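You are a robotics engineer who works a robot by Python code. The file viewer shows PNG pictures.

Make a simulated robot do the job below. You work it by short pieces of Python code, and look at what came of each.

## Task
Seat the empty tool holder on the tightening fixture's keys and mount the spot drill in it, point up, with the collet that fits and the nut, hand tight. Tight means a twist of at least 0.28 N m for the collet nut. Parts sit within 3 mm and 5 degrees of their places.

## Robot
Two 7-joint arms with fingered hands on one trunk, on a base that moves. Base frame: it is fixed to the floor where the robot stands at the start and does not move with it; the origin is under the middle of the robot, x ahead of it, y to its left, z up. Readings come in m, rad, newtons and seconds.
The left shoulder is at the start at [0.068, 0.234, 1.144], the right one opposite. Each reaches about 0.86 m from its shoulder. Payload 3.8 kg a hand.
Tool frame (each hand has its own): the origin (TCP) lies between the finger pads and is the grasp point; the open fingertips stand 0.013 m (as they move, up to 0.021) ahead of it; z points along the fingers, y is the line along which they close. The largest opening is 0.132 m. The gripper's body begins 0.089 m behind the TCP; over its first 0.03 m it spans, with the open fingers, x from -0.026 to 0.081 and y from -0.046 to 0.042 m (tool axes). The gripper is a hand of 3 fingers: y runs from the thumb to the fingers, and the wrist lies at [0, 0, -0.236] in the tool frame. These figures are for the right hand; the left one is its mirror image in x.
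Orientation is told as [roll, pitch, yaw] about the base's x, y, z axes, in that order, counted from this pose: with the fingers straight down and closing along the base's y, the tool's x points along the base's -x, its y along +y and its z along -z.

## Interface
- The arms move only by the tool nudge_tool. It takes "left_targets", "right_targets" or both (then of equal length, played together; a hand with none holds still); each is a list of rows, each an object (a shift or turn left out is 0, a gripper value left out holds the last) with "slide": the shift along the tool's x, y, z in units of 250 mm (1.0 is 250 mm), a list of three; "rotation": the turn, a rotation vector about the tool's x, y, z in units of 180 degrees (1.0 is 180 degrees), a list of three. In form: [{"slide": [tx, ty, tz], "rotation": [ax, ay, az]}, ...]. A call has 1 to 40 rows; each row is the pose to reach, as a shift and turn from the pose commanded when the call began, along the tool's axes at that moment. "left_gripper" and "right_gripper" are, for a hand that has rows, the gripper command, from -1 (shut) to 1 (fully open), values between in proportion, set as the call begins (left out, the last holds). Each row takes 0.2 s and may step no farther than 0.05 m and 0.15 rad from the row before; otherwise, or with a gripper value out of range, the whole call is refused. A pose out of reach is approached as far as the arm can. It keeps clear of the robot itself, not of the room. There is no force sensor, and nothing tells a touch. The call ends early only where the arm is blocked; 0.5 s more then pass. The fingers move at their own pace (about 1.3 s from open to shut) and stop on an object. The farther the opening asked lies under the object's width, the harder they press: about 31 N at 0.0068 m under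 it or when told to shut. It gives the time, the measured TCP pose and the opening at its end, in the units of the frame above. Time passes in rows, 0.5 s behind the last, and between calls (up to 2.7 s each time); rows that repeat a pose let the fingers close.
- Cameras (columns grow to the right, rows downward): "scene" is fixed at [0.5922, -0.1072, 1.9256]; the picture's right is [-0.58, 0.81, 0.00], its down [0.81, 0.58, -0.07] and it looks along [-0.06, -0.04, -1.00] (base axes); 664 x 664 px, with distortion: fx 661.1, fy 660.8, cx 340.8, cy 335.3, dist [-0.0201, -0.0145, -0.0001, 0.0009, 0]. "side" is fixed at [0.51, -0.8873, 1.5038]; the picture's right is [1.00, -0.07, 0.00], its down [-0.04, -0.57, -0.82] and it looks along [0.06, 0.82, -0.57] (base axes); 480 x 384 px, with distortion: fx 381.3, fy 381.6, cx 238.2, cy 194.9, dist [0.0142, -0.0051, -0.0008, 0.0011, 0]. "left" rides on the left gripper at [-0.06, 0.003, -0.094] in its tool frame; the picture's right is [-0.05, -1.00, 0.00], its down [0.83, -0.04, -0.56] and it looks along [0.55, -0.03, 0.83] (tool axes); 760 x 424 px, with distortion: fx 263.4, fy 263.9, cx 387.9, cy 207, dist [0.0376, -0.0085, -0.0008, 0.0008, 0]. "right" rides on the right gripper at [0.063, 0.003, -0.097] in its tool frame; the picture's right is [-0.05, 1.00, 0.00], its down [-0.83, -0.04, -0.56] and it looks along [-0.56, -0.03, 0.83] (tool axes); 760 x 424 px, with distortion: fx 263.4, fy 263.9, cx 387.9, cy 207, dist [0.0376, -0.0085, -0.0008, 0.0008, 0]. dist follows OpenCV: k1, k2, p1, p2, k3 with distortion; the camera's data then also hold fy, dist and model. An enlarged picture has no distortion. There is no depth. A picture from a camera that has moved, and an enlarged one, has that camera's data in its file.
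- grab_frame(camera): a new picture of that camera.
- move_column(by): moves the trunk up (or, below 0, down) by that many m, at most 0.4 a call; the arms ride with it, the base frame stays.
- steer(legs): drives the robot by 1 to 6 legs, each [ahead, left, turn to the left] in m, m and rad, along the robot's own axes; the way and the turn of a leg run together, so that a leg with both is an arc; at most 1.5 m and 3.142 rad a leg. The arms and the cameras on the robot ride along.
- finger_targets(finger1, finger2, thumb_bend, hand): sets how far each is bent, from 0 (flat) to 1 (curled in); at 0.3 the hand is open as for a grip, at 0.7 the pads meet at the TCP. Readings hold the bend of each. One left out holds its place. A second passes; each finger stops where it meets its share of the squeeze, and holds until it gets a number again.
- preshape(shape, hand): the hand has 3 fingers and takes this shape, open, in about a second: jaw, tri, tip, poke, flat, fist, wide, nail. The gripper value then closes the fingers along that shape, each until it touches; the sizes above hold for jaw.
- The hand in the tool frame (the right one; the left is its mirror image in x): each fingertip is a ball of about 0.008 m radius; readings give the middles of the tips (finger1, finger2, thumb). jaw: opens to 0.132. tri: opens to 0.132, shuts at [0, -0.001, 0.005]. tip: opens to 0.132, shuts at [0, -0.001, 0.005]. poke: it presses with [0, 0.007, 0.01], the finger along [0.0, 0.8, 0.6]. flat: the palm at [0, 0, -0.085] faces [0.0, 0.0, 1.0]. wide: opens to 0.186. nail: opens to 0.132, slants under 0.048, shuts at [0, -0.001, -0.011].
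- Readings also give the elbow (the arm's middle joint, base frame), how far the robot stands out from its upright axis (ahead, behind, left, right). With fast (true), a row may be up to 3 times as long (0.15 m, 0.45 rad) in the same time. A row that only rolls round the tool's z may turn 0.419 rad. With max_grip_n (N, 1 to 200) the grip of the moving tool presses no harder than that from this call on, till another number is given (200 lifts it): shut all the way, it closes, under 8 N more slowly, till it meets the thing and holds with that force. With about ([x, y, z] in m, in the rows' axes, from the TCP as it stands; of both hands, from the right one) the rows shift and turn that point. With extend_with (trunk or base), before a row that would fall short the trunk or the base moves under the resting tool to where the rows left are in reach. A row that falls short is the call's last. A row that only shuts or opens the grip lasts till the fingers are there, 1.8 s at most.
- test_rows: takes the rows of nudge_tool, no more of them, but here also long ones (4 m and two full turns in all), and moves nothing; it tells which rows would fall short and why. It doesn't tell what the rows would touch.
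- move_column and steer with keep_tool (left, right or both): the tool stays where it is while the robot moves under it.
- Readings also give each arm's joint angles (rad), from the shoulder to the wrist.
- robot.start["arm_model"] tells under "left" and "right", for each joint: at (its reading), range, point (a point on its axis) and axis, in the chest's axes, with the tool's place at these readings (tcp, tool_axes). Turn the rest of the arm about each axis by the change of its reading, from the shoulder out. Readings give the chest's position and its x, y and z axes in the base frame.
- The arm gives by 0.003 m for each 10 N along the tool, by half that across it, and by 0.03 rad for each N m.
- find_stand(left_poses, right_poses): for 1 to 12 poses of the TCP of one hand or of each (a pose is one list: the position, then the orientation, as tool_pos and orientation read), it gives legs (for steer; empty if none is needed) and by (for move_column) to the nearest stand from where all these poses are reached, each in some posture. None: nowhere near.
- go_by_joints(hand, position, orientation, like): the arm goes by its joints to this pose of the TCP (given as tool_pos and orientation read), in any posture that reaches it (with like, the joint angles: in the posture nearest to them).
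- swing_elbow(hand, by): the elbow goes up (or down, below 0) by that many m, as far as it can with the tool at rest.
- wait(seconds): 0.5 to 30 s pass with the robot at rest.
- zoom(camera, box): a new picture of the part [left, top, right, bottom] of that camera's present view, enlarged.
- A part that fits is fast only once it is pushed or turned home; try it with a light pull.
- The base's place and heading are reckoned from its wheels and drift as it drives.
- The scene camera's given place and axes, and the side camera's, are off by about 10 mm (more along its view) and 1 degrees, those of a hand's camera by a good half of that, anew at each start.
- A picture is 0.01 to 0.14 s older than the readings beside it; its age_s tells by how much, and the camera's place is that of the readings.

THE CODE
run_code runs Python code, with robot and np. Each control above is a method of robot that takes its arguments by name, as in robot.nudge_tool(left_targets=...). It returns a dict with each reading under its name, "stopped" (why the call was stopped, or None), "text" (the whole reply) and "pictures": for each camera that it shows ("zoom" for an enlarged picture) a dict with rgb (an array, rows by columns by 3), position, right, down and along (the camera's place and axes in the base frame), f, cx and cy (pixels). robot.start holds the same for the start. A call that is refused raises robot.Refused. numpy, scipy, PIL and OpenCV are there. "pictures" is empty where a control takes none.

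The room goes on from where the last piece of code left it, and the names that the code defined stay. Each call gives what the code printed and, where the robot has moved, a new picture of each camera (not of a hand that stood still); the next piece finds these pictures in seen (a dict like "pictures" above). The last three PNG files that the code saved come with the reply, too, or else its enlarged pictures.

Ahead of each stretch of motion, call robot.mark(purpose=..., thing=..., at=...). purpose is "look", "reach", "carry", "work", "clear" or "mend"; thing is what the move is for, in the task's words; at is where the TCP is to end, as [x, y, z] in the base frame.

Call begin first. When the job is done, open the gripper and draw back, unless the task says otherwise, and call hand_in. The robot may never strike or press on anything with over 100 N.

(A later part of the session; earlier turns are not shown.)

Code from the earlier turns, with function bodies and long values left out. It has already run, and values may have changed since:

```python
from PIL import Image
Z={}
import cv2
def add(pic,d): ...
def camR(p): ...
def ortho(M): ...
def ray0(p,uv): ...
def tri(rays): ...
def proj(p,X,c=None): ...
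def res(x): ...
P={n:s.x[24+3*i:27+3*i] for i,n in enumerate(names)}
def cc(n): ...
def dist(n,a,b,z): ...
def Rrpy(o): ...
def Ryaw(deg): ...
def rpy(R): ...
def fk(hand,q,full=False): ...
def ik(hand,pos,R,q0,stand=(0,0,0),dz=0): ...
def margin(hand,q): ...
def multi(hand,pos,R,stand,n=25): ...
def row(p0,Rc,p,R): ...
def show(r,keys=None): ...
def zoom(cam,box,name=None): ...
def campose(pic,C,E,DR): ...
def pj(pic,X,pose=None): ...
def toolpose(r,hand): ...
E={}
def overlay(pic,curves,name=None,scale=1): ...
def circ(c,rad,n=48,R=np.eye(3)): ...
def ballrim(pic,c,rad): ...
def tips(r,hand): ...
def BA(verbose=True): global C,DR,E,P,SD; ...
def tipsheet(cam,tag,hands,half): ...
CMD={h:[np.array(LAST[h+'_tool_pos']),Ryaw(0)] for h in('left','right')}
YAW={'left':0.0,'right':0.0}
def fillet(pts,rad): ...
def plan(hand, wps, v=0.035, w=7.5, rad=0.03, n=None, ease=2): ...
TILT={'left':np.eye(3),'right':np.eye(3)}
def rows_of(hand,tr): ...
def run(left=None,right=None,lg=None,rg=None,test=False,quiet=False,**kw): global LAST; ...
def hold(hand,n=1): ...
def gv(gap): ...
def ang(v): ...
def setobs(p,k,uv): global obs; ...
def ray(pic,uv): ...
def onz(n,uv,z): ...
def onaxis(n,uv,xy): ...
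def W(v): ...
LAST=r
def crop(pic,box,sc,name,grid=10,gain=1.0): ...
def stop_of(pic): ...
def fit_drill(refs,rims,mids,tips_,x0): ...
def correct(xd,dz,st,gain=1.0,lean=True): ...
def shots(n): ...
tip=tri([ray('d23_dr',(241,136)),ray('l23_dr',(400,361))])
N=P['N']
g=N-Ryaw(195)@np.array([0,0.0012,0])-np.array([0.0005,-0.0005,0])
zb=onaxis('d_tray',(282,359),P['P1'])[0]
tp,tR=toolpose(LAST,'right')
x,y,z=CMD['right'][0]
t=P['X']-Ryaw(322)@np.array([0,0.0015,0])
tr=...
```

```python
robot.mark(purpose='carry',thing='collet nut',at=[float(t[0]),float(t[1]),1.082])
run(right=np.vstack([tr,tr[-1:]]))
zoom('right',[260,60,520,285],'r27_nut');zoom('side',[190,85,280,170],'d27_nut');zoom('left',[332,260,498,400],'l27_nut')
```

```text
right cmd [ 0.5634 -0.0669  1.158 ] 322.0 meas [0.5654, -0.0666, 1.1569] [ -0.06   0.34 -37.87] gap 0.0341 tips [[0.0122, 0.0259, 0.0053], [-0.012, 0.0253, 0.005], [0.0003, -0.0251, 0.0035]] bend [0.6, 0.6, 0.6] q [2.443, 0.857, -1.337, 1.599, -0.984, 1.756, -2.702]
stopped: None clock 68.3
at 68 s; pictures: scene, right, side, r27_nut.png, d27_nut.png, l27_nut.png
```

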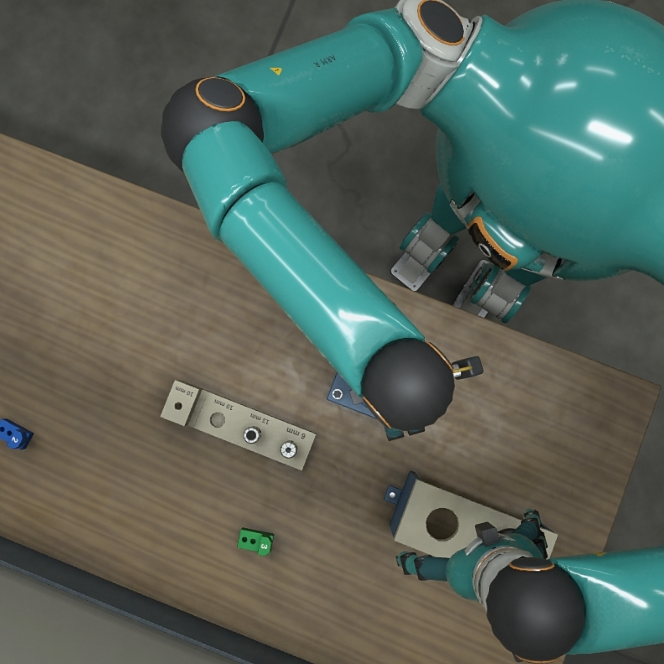

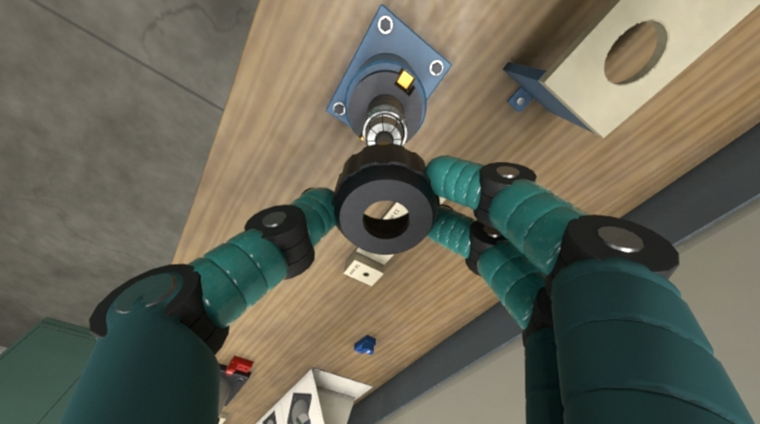

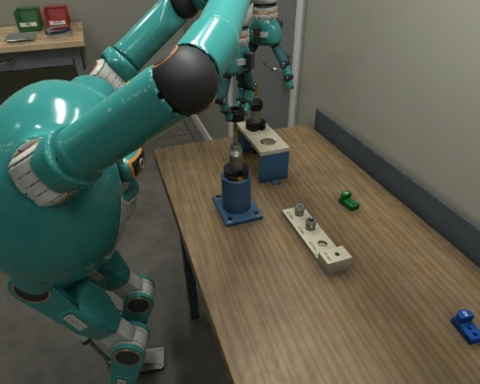

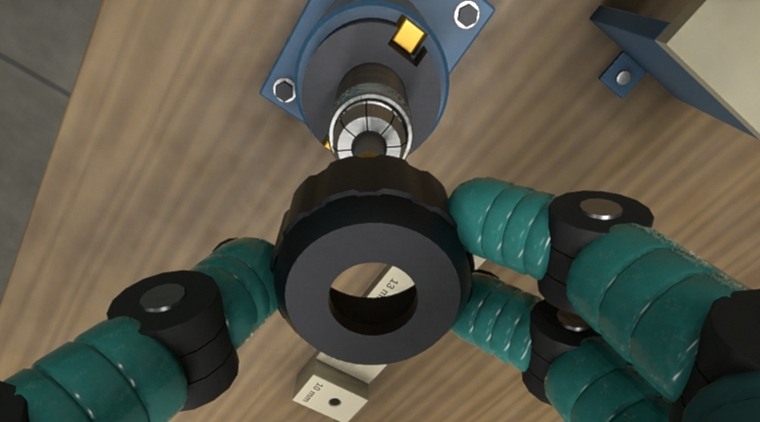

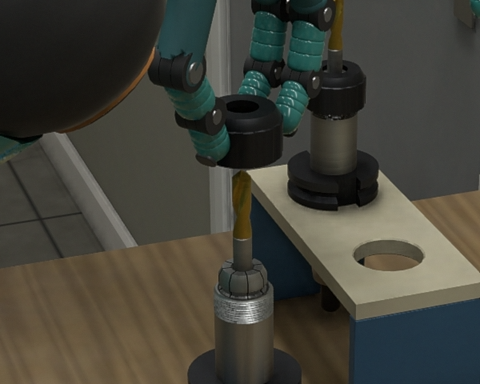

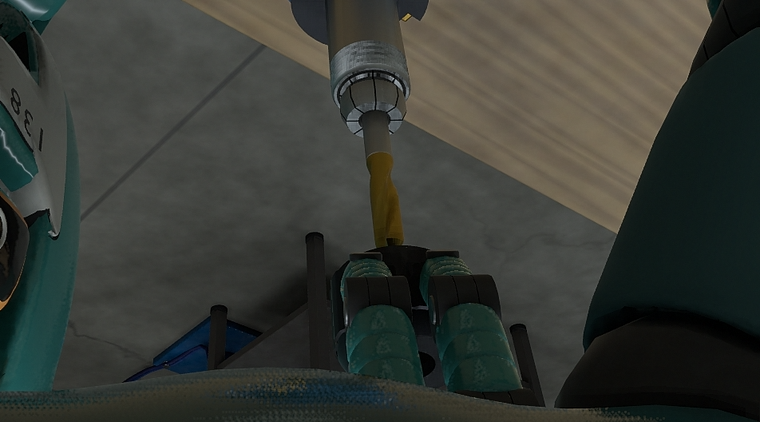

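```python
new={'r27_nut':dict(B2=None,K2=(408,37),B3=(467,15),B1=(284,91),RB=(623,78),Z1=(370,147.5),Y2=(373.5,299.5))}
new['r27_nut'].pop('B2')
for k,v in new['r27_nut'].items():
    if k in P: print(k,pj('r27_nut',P[k])-v)
add('r27_nut',new['r27_nut']);add('d27_nut',dict(Y2=(242.5,107)))
BA(False);X=P['X'];Z1=P['Z1'];print(P['Y2']-X,SD['Y2'],E['r27'],Z1-X)
tp,tR=toolpose(LAST,'right');nin=tR.T@(P['Y2']-tp-E['r27'][:3]);print('nut top in tool',nin)
n_=P['Y2']
cur=[(circ(n_,0.0172),(255,0,0)),(circ(n_,0.0088),(255,0,0)),(circ(n_-[0,0,0.025],0.021),(0,255,0)),(circ(n_-[0,0,0.005],0.021),(0,255,255)),(circ(Z1,0.011),(0,255,0))]
overlay('r27_nut',cur,scale=2);overlay('d27_nut',cur,scale=3)
Image.open('d27_nut_o.png').crop((500,200,950,650)).resize((900,900)).point(lambda v:min(255,v*1.8)).save('d27_nut_o.png')
```

```text
K2 [3.2247 1.5984]
B3 [2.769  2.4475]
B1 [1.7056 2.3612]
RB [2.7701 0.7854]
Z1 [1.4154 4.9215]
[0.0009 0.0012 0.1007] [0.0004 0.0004 0.0006] [ 0.0008  0.      0.0007  0.0006 -0.0013  0.0006] [-0.0001 -0.0002  0.0124]
nut top in tool [ 0.0023  0.001  -0.0061]
at 68 s; pictures: r27_nut_o.png, d27_nut_o.png
```

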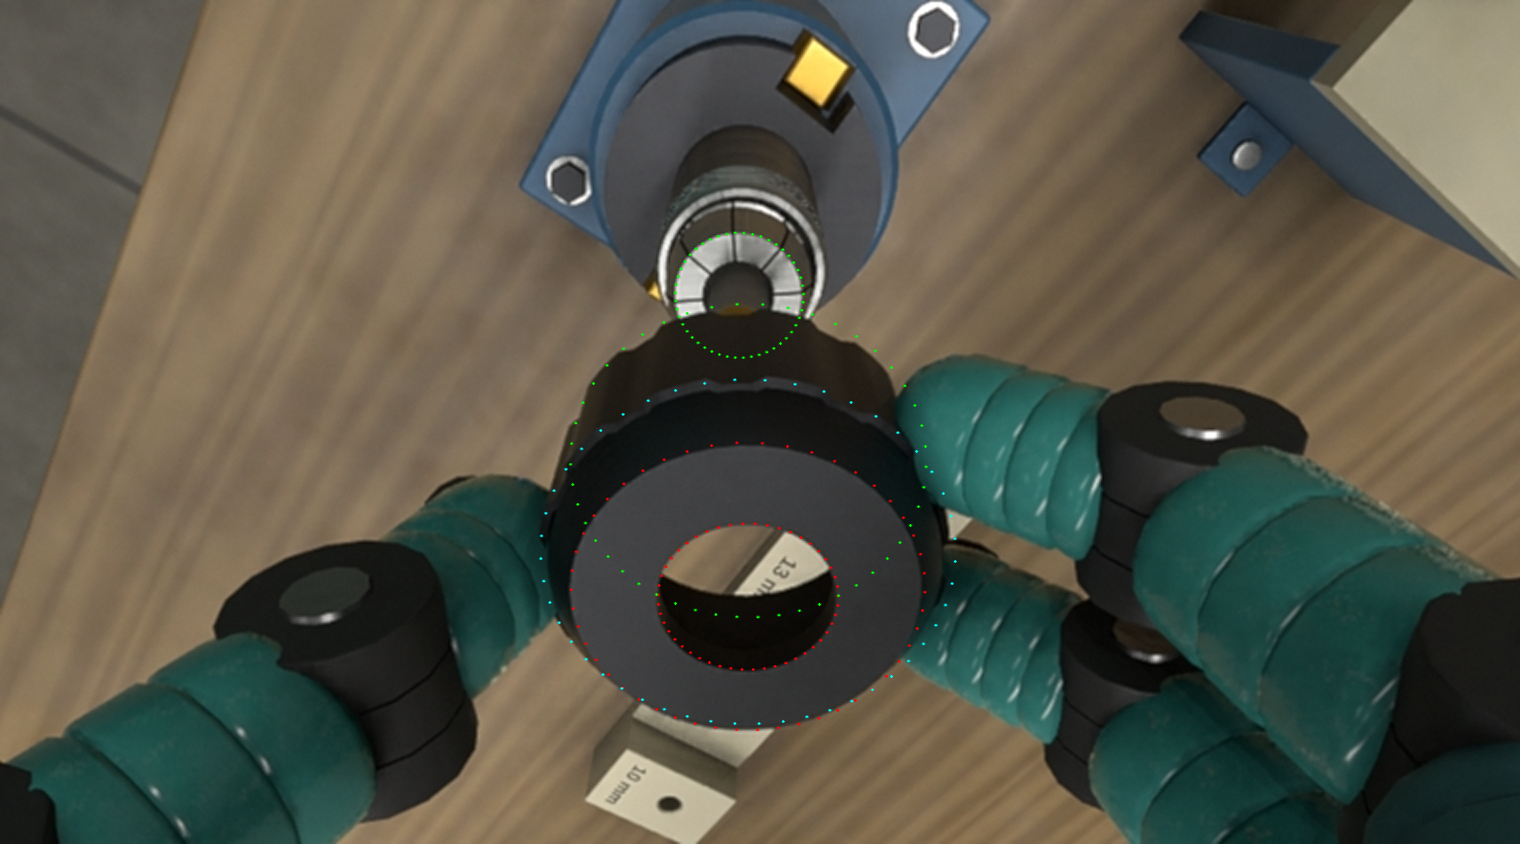

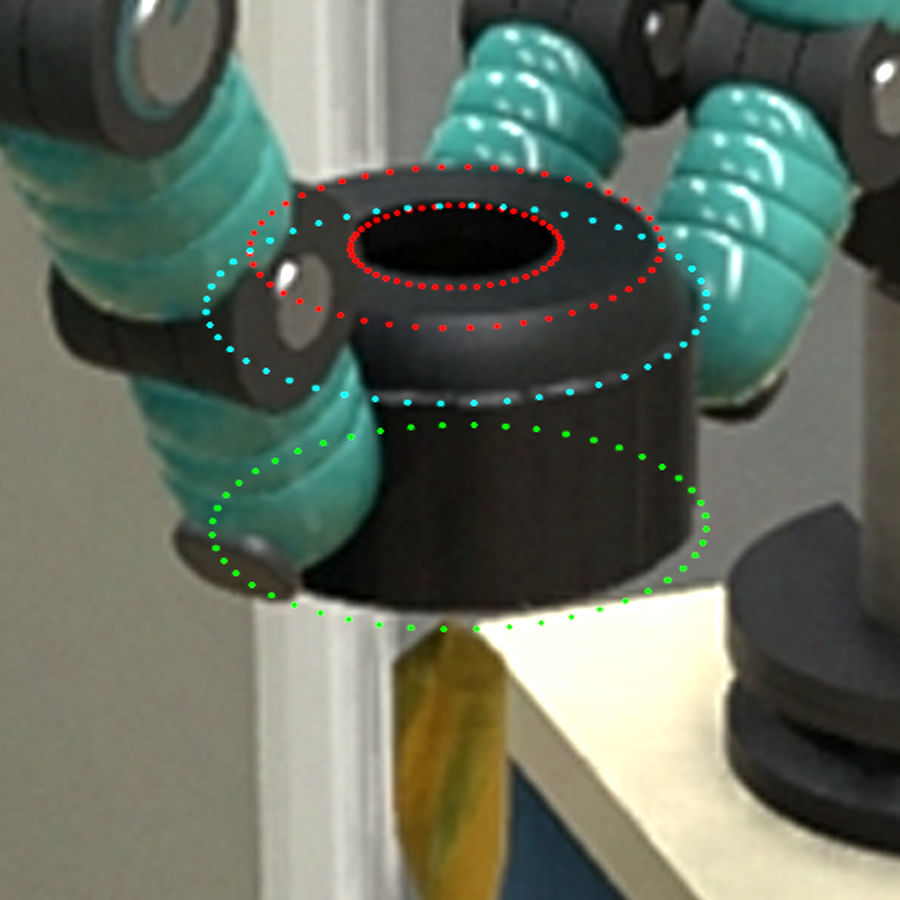

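```python
x,y,z=CMD['right'][0];x-=0.0008;y-=0.0008
run(right=np.array([[x,y,zz,322] for zz in(1.155,1.147,1.136,1.123,1.110,1.099,1.091,1.0865,1.085,1.085)]))
zoom('right',[260,60,520,345],'r28_nut');zoom('side',[195,115,275,179],'d28_nut');zoom('left',[347,260,473,350],'l28_nut')
```

```text
right cmd [ 0.5626 -0.0677  1.085 ] 322.0 meas [0.5632, -0.0684, 1.0843] [  0.     0.34 -37.99] gap 0.0341 tips [[0.0122, 0.0259, 0.0053], [-0.012, 0.0253, 0.005], [0.0003, -0.0251, 0.0035]] bend [0.6, 0.6, 0.6] q [2.33, 0.878, -1.379, 1.766, -1.075, 1.613, -2.639]
stopped: None clock 70.4
at 70 s; pictures: scene, right, side, r28_nut.png, d28_nut.png, l28_nut.png
```

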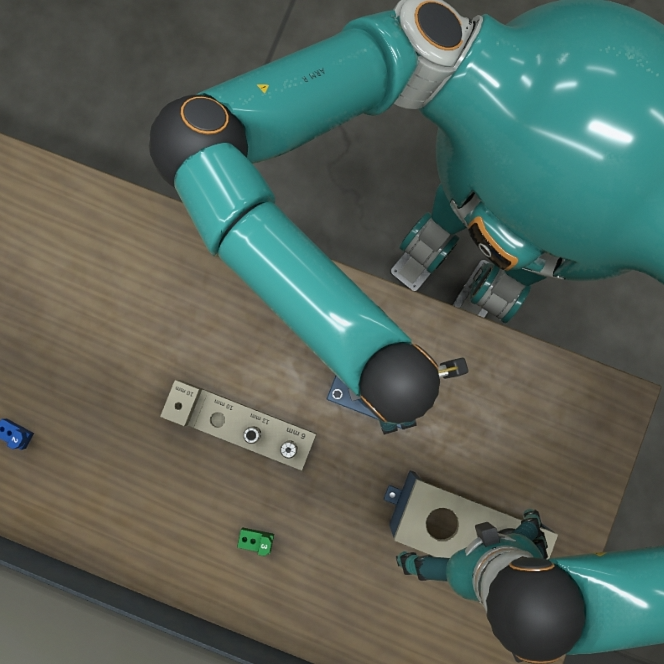

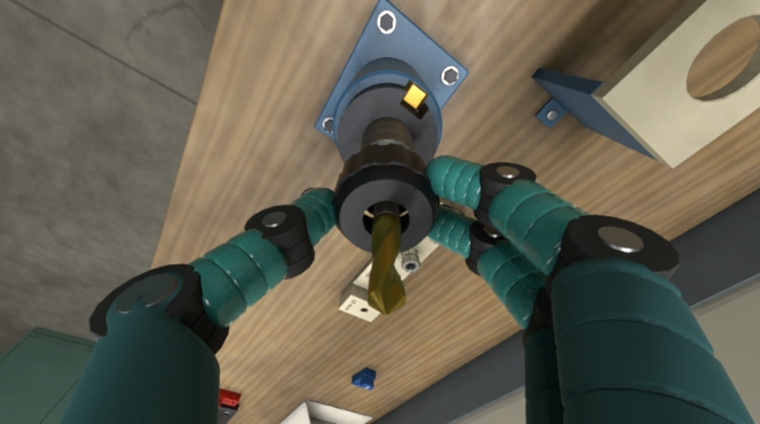

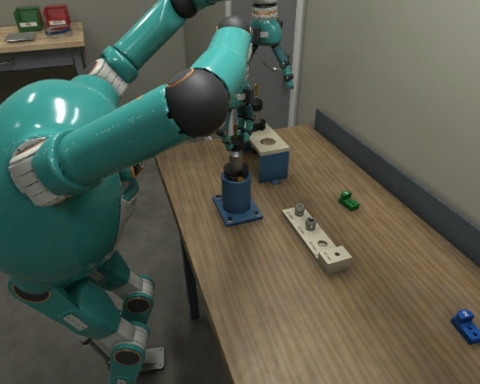

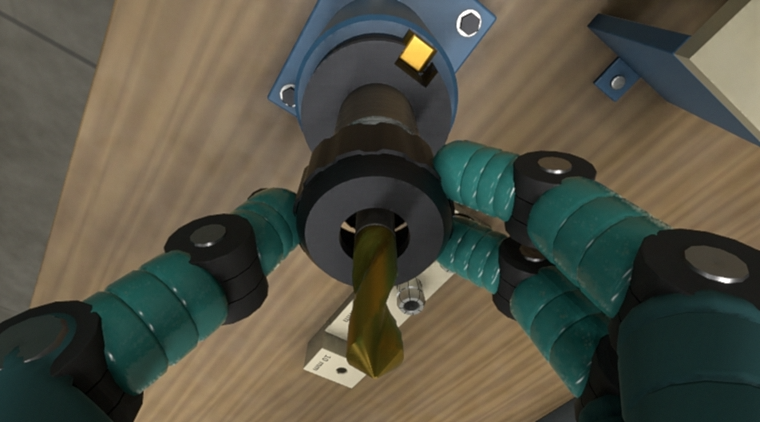

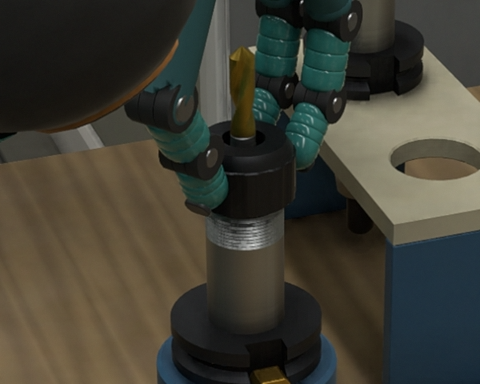

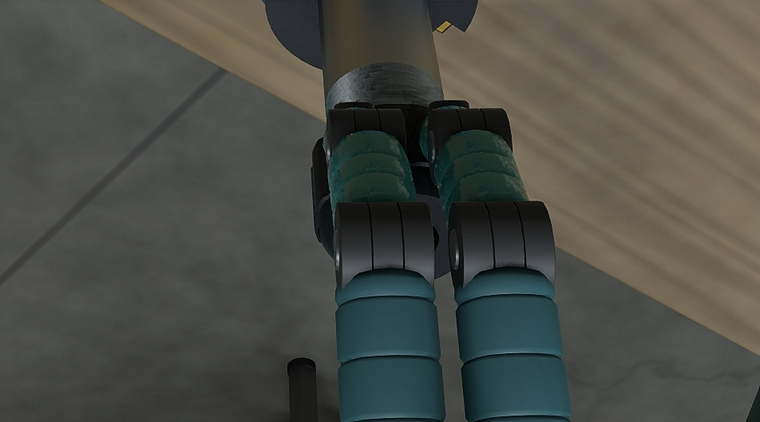

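```python
zoom('right',[320,110,450,260],'r28b')
add('r28_nut',dict(K2=(417,52),B3=(469,23),RB=(618,82)));add('r28_nut',dict(Y3=(375,235)));add('d28_nut',dict(Y3=(243,138.5)))
add('d24_dr',dict(Z2=(241.5,136)));add('l24_dr',dict(Z2=(402,359),Z1=(368.5,88.3)));add('r28_nut',dict(Z2=(375.5,377)))
BA(False);X=P['X'];Z1=P['Z1'];print('nut top - rim',P['Y3']-X,E['r28'],'tip',P['Z2']-X)
tp,tR=toolpose(LAST,'right');nin=tR.T@(P['Y3']-tp-E['r28'][:3]);print('nut top in tool',nin,'axis in tool',tR.T@(X-tp-E['r28'][:3]))
n_=np.array([X[0],X[1],P['Y3'][2]])
cur=[(circ(n_,0.0172),(255,0,0)),(circ(n_,0.0088),(255,0,0)),(circ(n_-[0,0,0.024],0.0205),(0,255,0)),(circ(n_-[0,0,0.005],0.0205),(0,255,255)),(circ(X-[0,0,0.013],0.016),(255,255,0))]
overlay('r28b',cur,scale=2);overlay('d28_nut',cur,scale=3);overlay('l28_nut',cur,scale=2)
Image.open('d28_nut_o.png').crop((500,330,950,780)).resize((900,900)).point(lambda v:min(255,v*1.8)).save('d28_nut_o.png')
Image.open('l28_nut_o.png').crop((500,50,1100,650)).resize((900,900)).point(lambda v:min(255,v*1.8)).save('l28_nut_o.png')
```

```text
nut top - rim [-0.0001 -0.0003  0.028 ] [ 0.0001  0.0003 -0.0004  0.0001  0.0002  0.0004] tip [-0.0001 -0.0002  0.0673]
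nut top in tool [ 0.0007  0.0022 -0.0071] axis in tool [0.0007 0.0025 0.0209]
at 70 s; pictures: r28b_o.png, d28_nut_o.png, l28_nut_o.png
```

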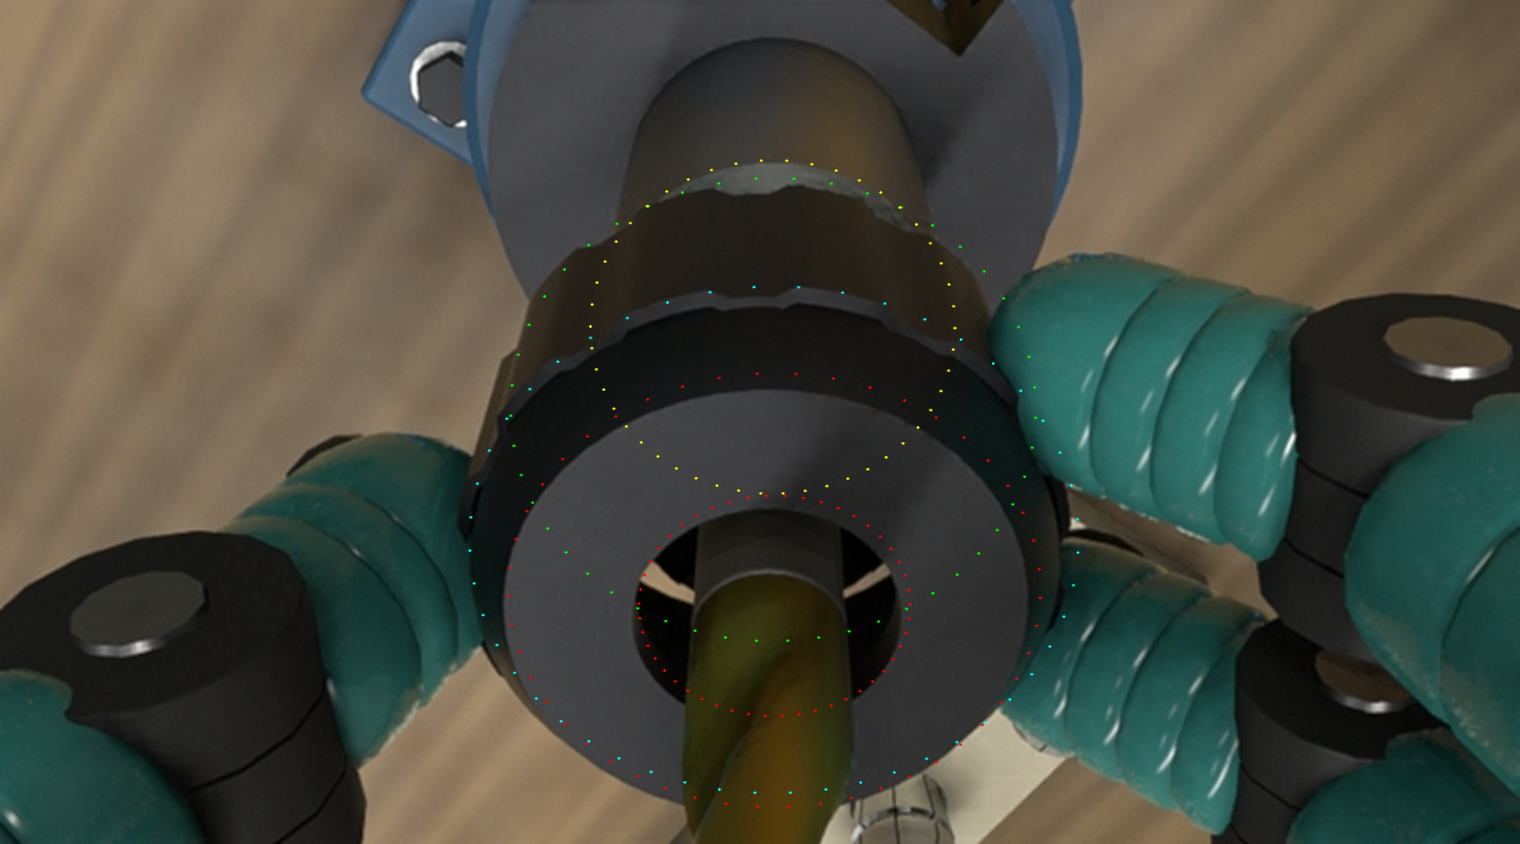

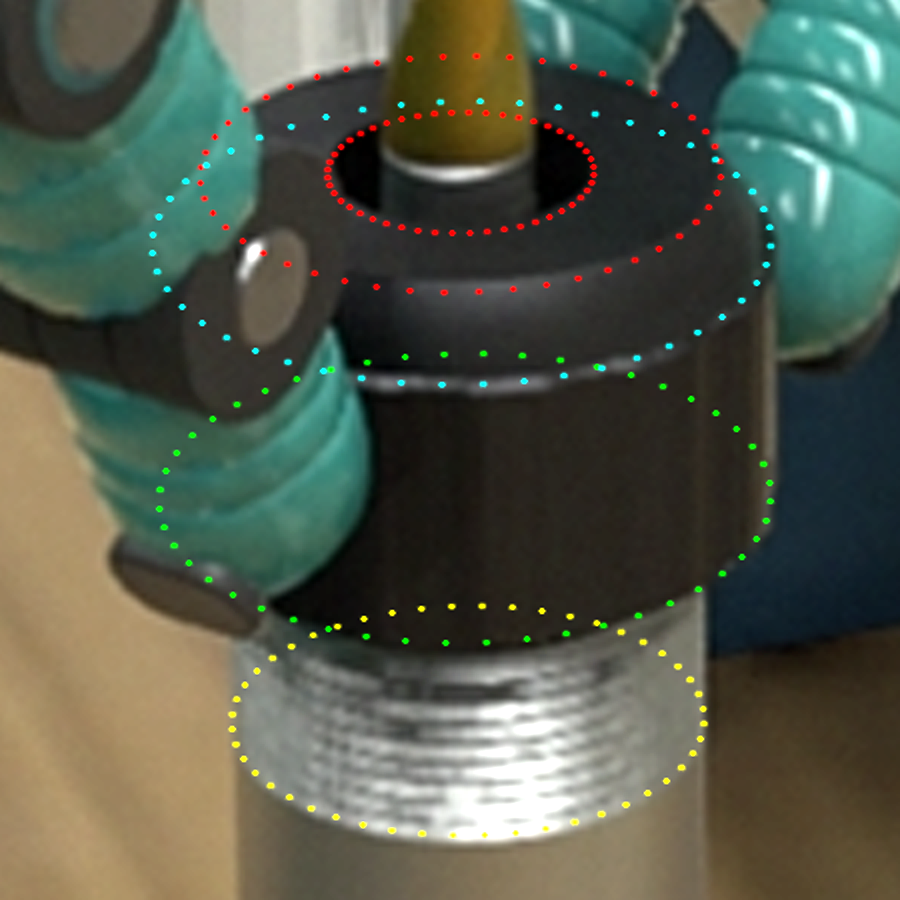

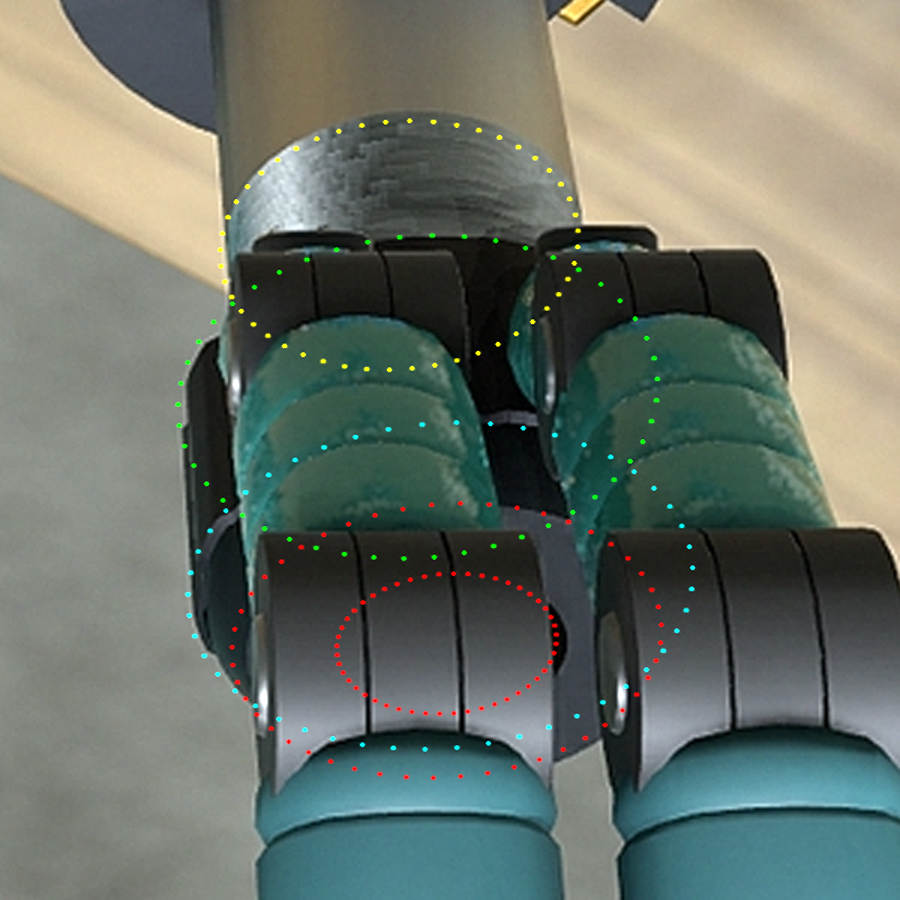

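```python
x,y,z=CMD['right'][0];x+=0.0001;y+=0.0003
run(right=np.array([[x,y,zz,322] for zz in(1.084,1.082,1.080,1.0785,1.078)]))
zoom('right',[320,110,450,260],'r29b');zoom('side',[195,115,275,179],'d29_nut');zoom('left',[347,260,473,350],'l29_nut')
def shift(a,b,box,rng=30):
    A=cv2.cvtColor(Z[a]['rgb'],cv2.COLOR_RGB2GRAY).astype(np.float32);B=cv2.cvtColor(Z[b]['rgb'],cv2.COLOR_RGB2GRAY).astype(np.float32)
    T=A[box[1]:box[3],box[0]:box[2]];x0=max(0,box[0]-rng);y0=max(0,box[1]-rng);S=B[y0:box[3]+rng,x0:box[2]+rng]
    m=cv2.matchTemplate(S,T,cv2.TM_CCOEFF_NORMED);j,i=np.unravel_index(m.argmax(),m.shape)
    def sub(a,b,c): return 0.5*(a-c)/(a-2*b+c)
    return np.array([x0+i+sub(*m[j,i-1:i+2])-box[0],y0+j+sub(*m[j-1:j+2,i])-box[1]]),m.max()
print(shift('d28_nut','d29_nut',(228,145,292,200)), pj('d28_nut',P['Y3']-[0,0,0.001])-pj('d28_nut',P['Y3']))
```

```text
right cmd [ 0.5627 -0.0674  1.078 ] 322.0 meas [0.5625, -0.0674, 1.0771] [  0.11  -0.06 -37.87] gap 0.0341 tips [[0.0122, 0.0259, 0.0053], [-0.012, 0.0253, 0.005], [0.0003, -0.0251, 0.0035]] bend [0.6, 0.6, 0.6] q [2.321, 0.874, -1.384, 1.782, -1.091, 1.602, -2.63]
stopped: None clock 71.7
(array([ 0.579 , 18.3298]), np.float32(0.9292679)) [0.0307 2.2794]
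at 72 s; pictures: scene, right, side, r29b.png, d29_nut.png, l29_nut.png
```

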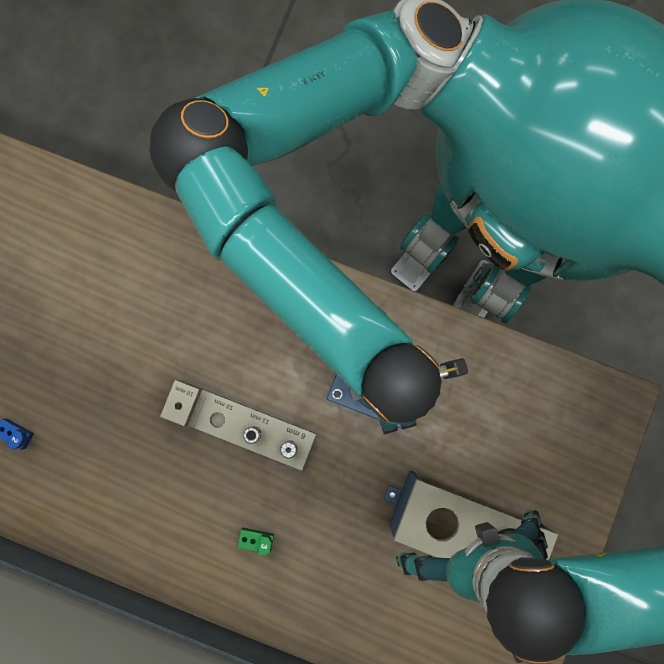

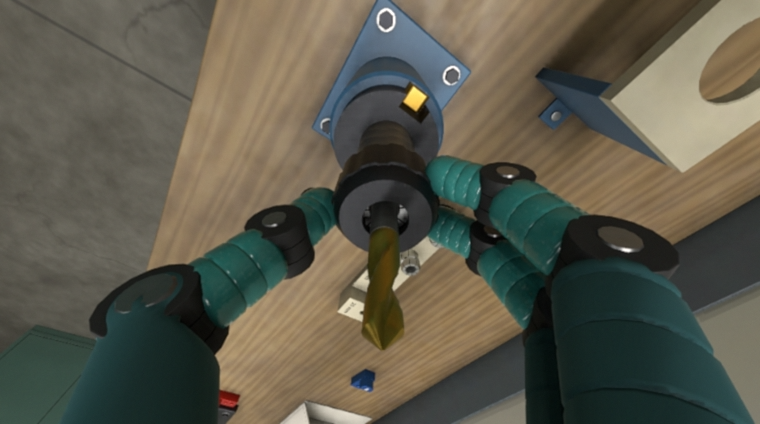

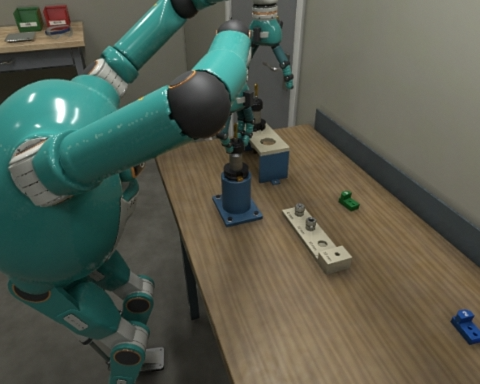

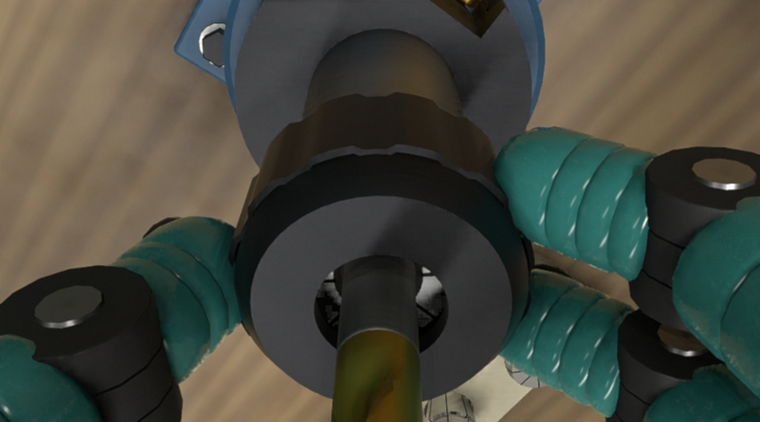

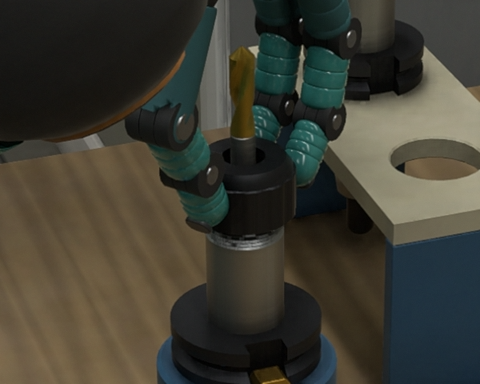

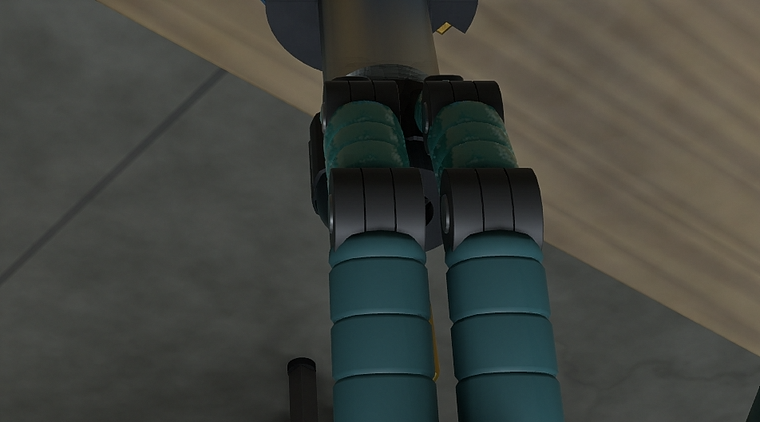

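```python
cn=np.array([0.0003,0.0019,0])
AX=CMD['right'][0]+Ryaw(YAW['right'])@cn;print(AX)
def turn(y1,z1,w=16,ease=2,c=None,A=None):
    c=cn if c is None else c;A=AX if A is None else A
    y0=YAW['right'];z0=CMD['right'][0][2];N=int(np.ceil(abs(y1-y0)/w+ease))
    k=np.arange(N)+0.5;sp=np.minimum(1,np.minimum(k,N-k)/ease);u=np.cumsum(sp)/sp.sum()
    out=[]
    for s in u:
        yw=y0+(y1-y0)*s;p=A-Ryaw(yw)@c;out.append([p[0],p[1],z0+(z1-z0)*s,yw])
    return np.array(out)
def nutshots(n):
    zoom('right',[320,110,450,260],f'r{n}b');zoom('side',[195,115,275,179],f'd{n}_nut');zoom('left',[347,260,473,350],f'l{n}_nut')
robot.mark(purpose='work',thing='collet nut',at=[float(AX[0]),float(AX[1]),1.075])
tr=turn(200,1.0763,w=15);tr[:,2]=np.minimum(tr[:,2],np.linspace(1.0772,1.0763,len(tr)));print(tr)
try:
    run(right=tr)
except robot.Refused as e:
    print('refused',e);run(right=tr,fast=True)
nutshots(30)
```

```text
[ 0.5636 -0.0657  1.078 ]
[[  0.5626  -0.0673   1.0772 318.6111]
 [  0.5623  -0.0671   1.0771 308.4444]
 [  0.562   -0.0667   1.077  294.8889]
 [  0.5618  -0.0663   1.0769 281.3333]
 [  0.5617  -0.0659   1.0768 267.7778]
 [  0.5617  -0.0654   1.0768 254.2222]
 [  0.5618  -0.065    1.0767 240.6667]
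 [  0.562   -0.0646   1.0766 227.1111]
 [  0.5623  -0.0643   1.0765 213.5556]
 [  0.5626  -0.064    1.0763 203.3889]
 [  0.5627  -0.064    1.0763 200.    ]]
right cmd [ 0.5627 -0.064   1.0763] 200.0 meas [0.5648, -0.0633, 1.0749] [  -0.06    0.   -160.31] gap 0.034 tips [[0.0122, 0.0259, 0.0053], [-0.012, 0.0253, 0.005], [0.0003, -0.0251, 0.0035]] bend [0.6, 0.6, 0.6] q [2.604, 0.867, -1.759, 1.775, -0.892, 1.377, -0.639]
stopped: None clock 74.2
at 74 s; pictures: scene, right, side, r30b.png, d30_nut.png, l30_nut.png
```

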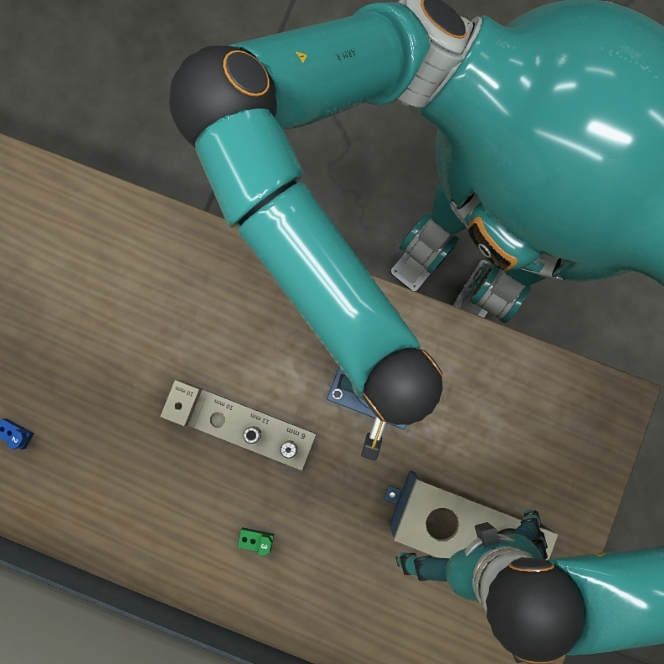

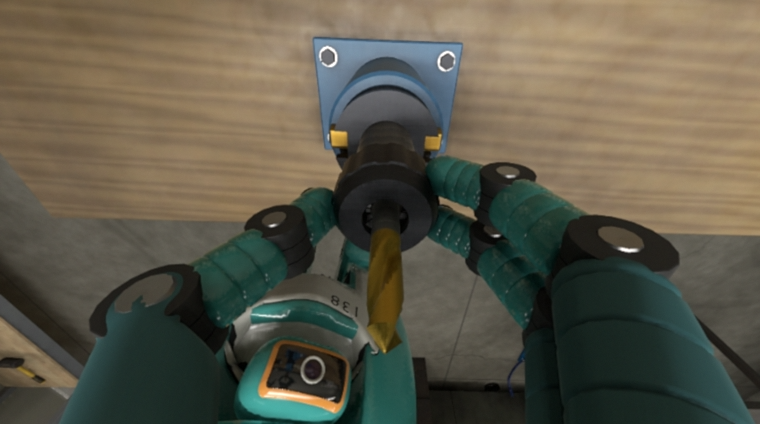

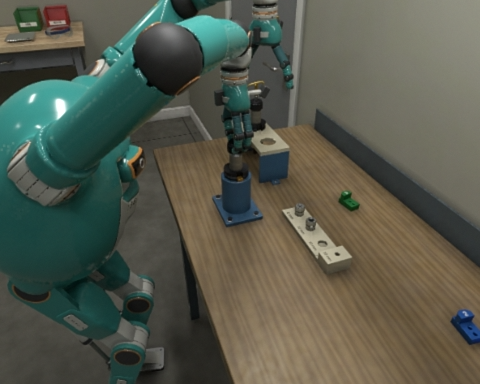

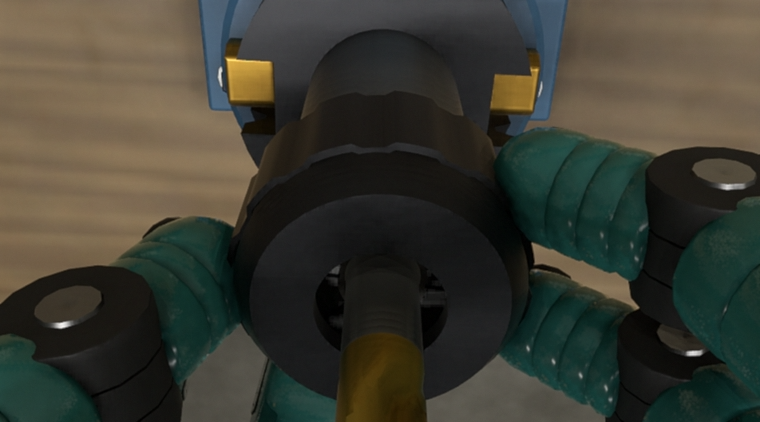

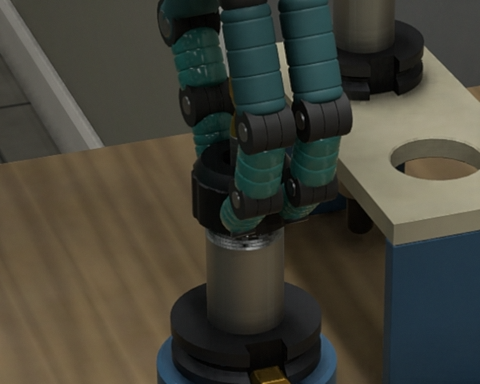

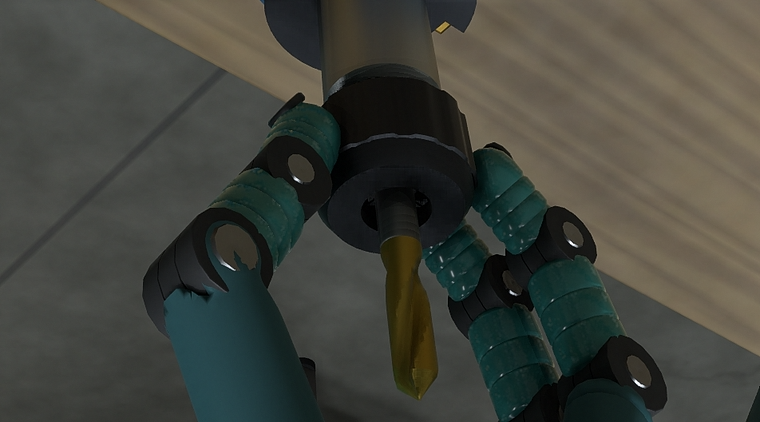

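```python
from scipy.ndimage import map_coordinates,gaussian_filter
def edge_score(pic,circles,off=(0,0)):
    G=gaussian_filter(np.log(cv2.cvtColor(Z[pic]['rgb'],cv2.COLOR_RGB2GRAY).astype(float)+12),0.9);gy,gx=np.gradient(G);tot=0
    for c,rad in circles:
        uv=pj(pic,circ(c,rad,180))+off;t=np.roll(uv,-1,0)-np.roll(uv,1,0);n=np.stack([t[:,1],-t[:,0]],1);n/=np.linalg.norm(n,axis=1)[:,None]
        g=map_coordinates(gx,uv[:,::-1].T,order=1)*n[:,0]+map_coordinates(gy,uv[:,::-1].T,order=1)*n[:,1]
        tot+=np.minimum(np.abs(g),0.12).mean()
    return tot
def nut_h(pic,ref='l13_col',box=(262,0,480,40),h0=0.019,show_=False):
    G=gaussian_filter(np.log(cv2.cvtColor(Z[pic]['rgb'],cv2.COLOR_RGB2GRAY).astype(float)+12),0.9);gy,gx=np.gradient(G)
    Z['l13_tmp']=dict(Z[ref]);sh,_=shift(ref,pic,(262,4,320,60),3)
    base=[(pj(ref,circ(np.array([X[0],X[1],X[2]+h0]),rad,180))) for rad in(0.0087,0.0168)]
    best=[]
    for du in np.arange(-6,6.1,0.5):
        for dv in np.arange(-16,16.1,0.5):
            s=0
            for uv in base:
                t=np.roll(uv,-1,0)-np.roll(uv,1,0);n=np.stack([t[:,1],-t[:,0]],1);n/=np.linalg.norm(n,axis=1)[:,None];u2=(uv+[du,dv])[:,::-1].T
                s+=np.minimum(np.abs(map_coordinates(gx,u2,order=1)*n[:,0]+map_coordinates(gy,u2,order=1)*n[:,1]),0.1).mean()
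            best.append((s,du,dv))
    s,du,dv=max(best);k=pj(ref,X+[0,0,h0+0.001])-pj(ref,X+[0,0,h0])
    h=h0+0.001*(dv-sh[1])/k[1];print(pic,'nut top over rim mm',round(h*1000,2),'du',round(du-sh[0]-k[0]*(h-h0)*1000,1),'score',round(s,3),'cam shift',sh,'px/mm',k[1])
    if show_:
        im=np.clip(Z[pic]['rgb']*2.0,0,255).astype(np.uint8)
        for uv in base:
            for u in uv[::4]+[du,dv]: im[int(round(u[1])),int(round(u[0]))]=(255,0,0)
        Image.fromarray(im).crop((270,30,520,300)).resize((750,810),Image.BICUBIC).save(pic+'_o.png')
    return h
nut_h('l30_nut',show_=True);nut_h('l29_nut',show_=True);
crop('d29_nut',(180,120,310,270),5,'c1',gain=2);crop('d30_nut',(180,120,310,270),5,'c2',gain=2)
Image.fromarray(np.hstack([np.array(Image.open('c1.png')),np.array(Image.open('c2.png'))])).save('c1.png')
import os;os.remove('c2.png')
```

```text
l30_nut nut top over rim mm 20.16 du 1.1 score 0.143 cam shift [-1.0463  1.0249] px/mm 3.430064603058213
l29_nut nut top over rim mm 20.88 du 0.4 score 0.113 cam shift [0.2613 1.5649] px/mm 3.430064603058213
at 74 s; pictures: l30_nut_o.png, l29_nut_o.png, c1.png
```

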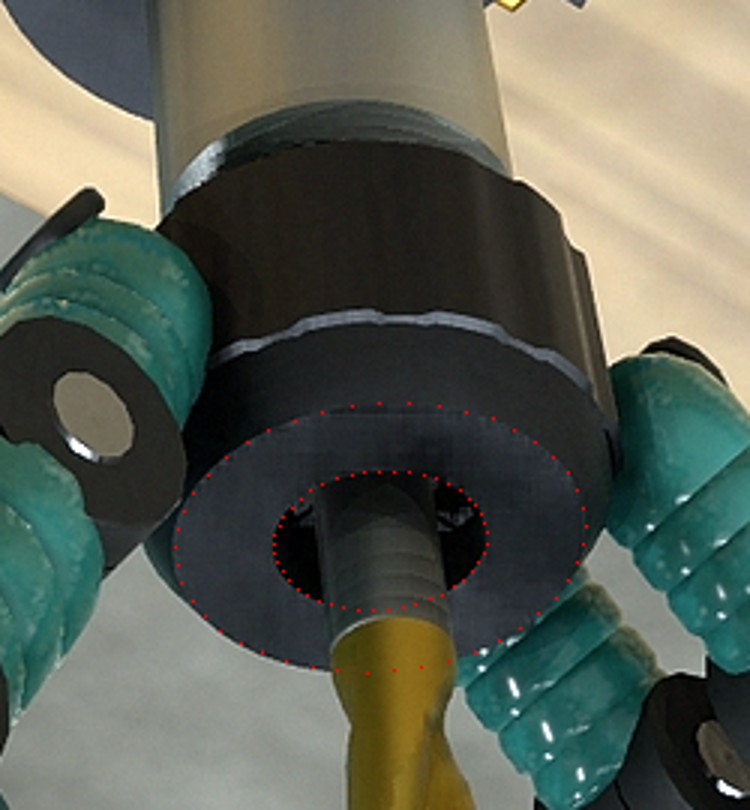

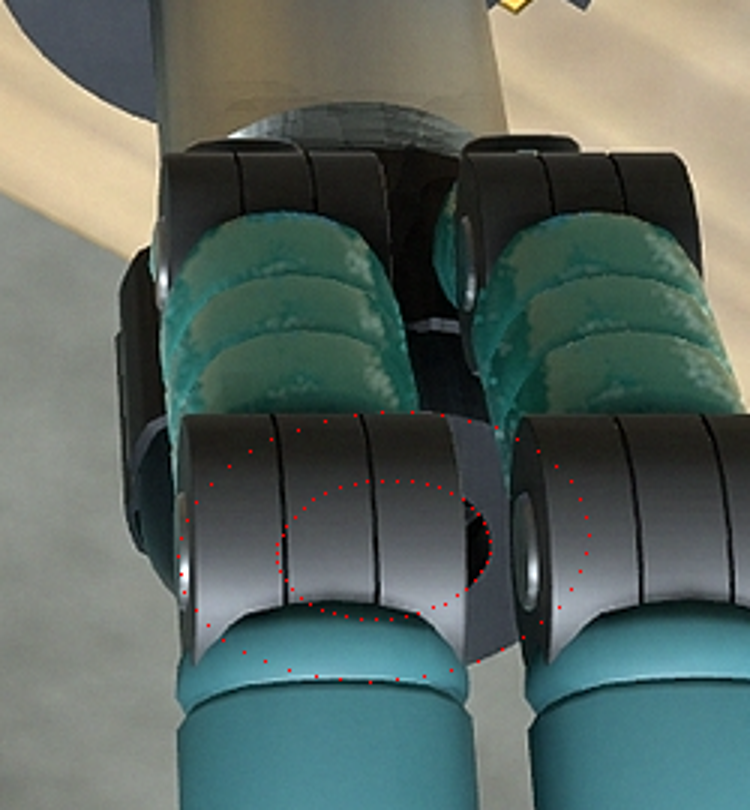

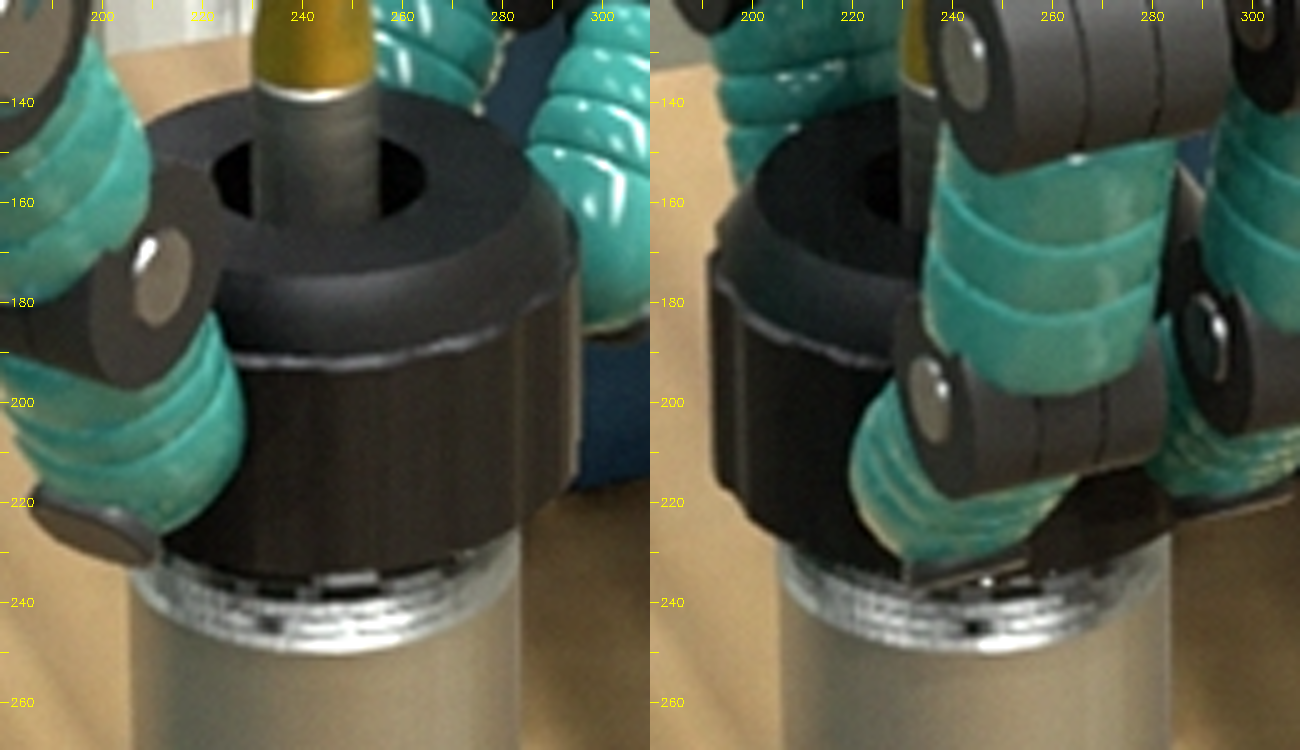

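```python
AX=AX+np.array([0.0004,0,0])
tr=turn(2,1.0756,w=16)
run(right=tr,test=True)
run(right=tr)
nutshots(31);nut_h('l31_nut');
```

```text
right hand would fall short: row 13, 14, 15 (row 13: joint 6, 7 at its end (1 is at the shoulder); short by 0.001 m and 0.436 rad; another posture of the arm reaches the last pose; with extend_with the robot looks for a place from which the rows are in reach)
right fingertips at the last pose, as now bent (base frame): [[0.552, -0.043, 1.071], [0.576, -0.042, 1.071], [0.565, -0.092, 1.073]]
right cmd [ 0.5644 -0.0676  1.0756] 2.0 meas [0.5648, -0.0677, 1.0769] [0.11 0.17 1.95] gap 0.034 tips [[0.0117, 0.0244, 0.0041], [-0.0116, 0.0243, 0.0045], [-0.0001, -0.0248, 0.0037]] bend [0.6, 0.6, 0.6] q [2.752, 0.833, -1.969, 1.772, -0.759, 1.269, 2.698]
stopped: None clock 77.5
l31_nut nut top over rim mm 19.31 du 2.1 score 0.098 cam shift [-0.2419  0.4533] px/mm 3.430064603058213
at 77 s; pictures: scene, right, side, r31b.png, d31_nut.png, l31_nut.png
```

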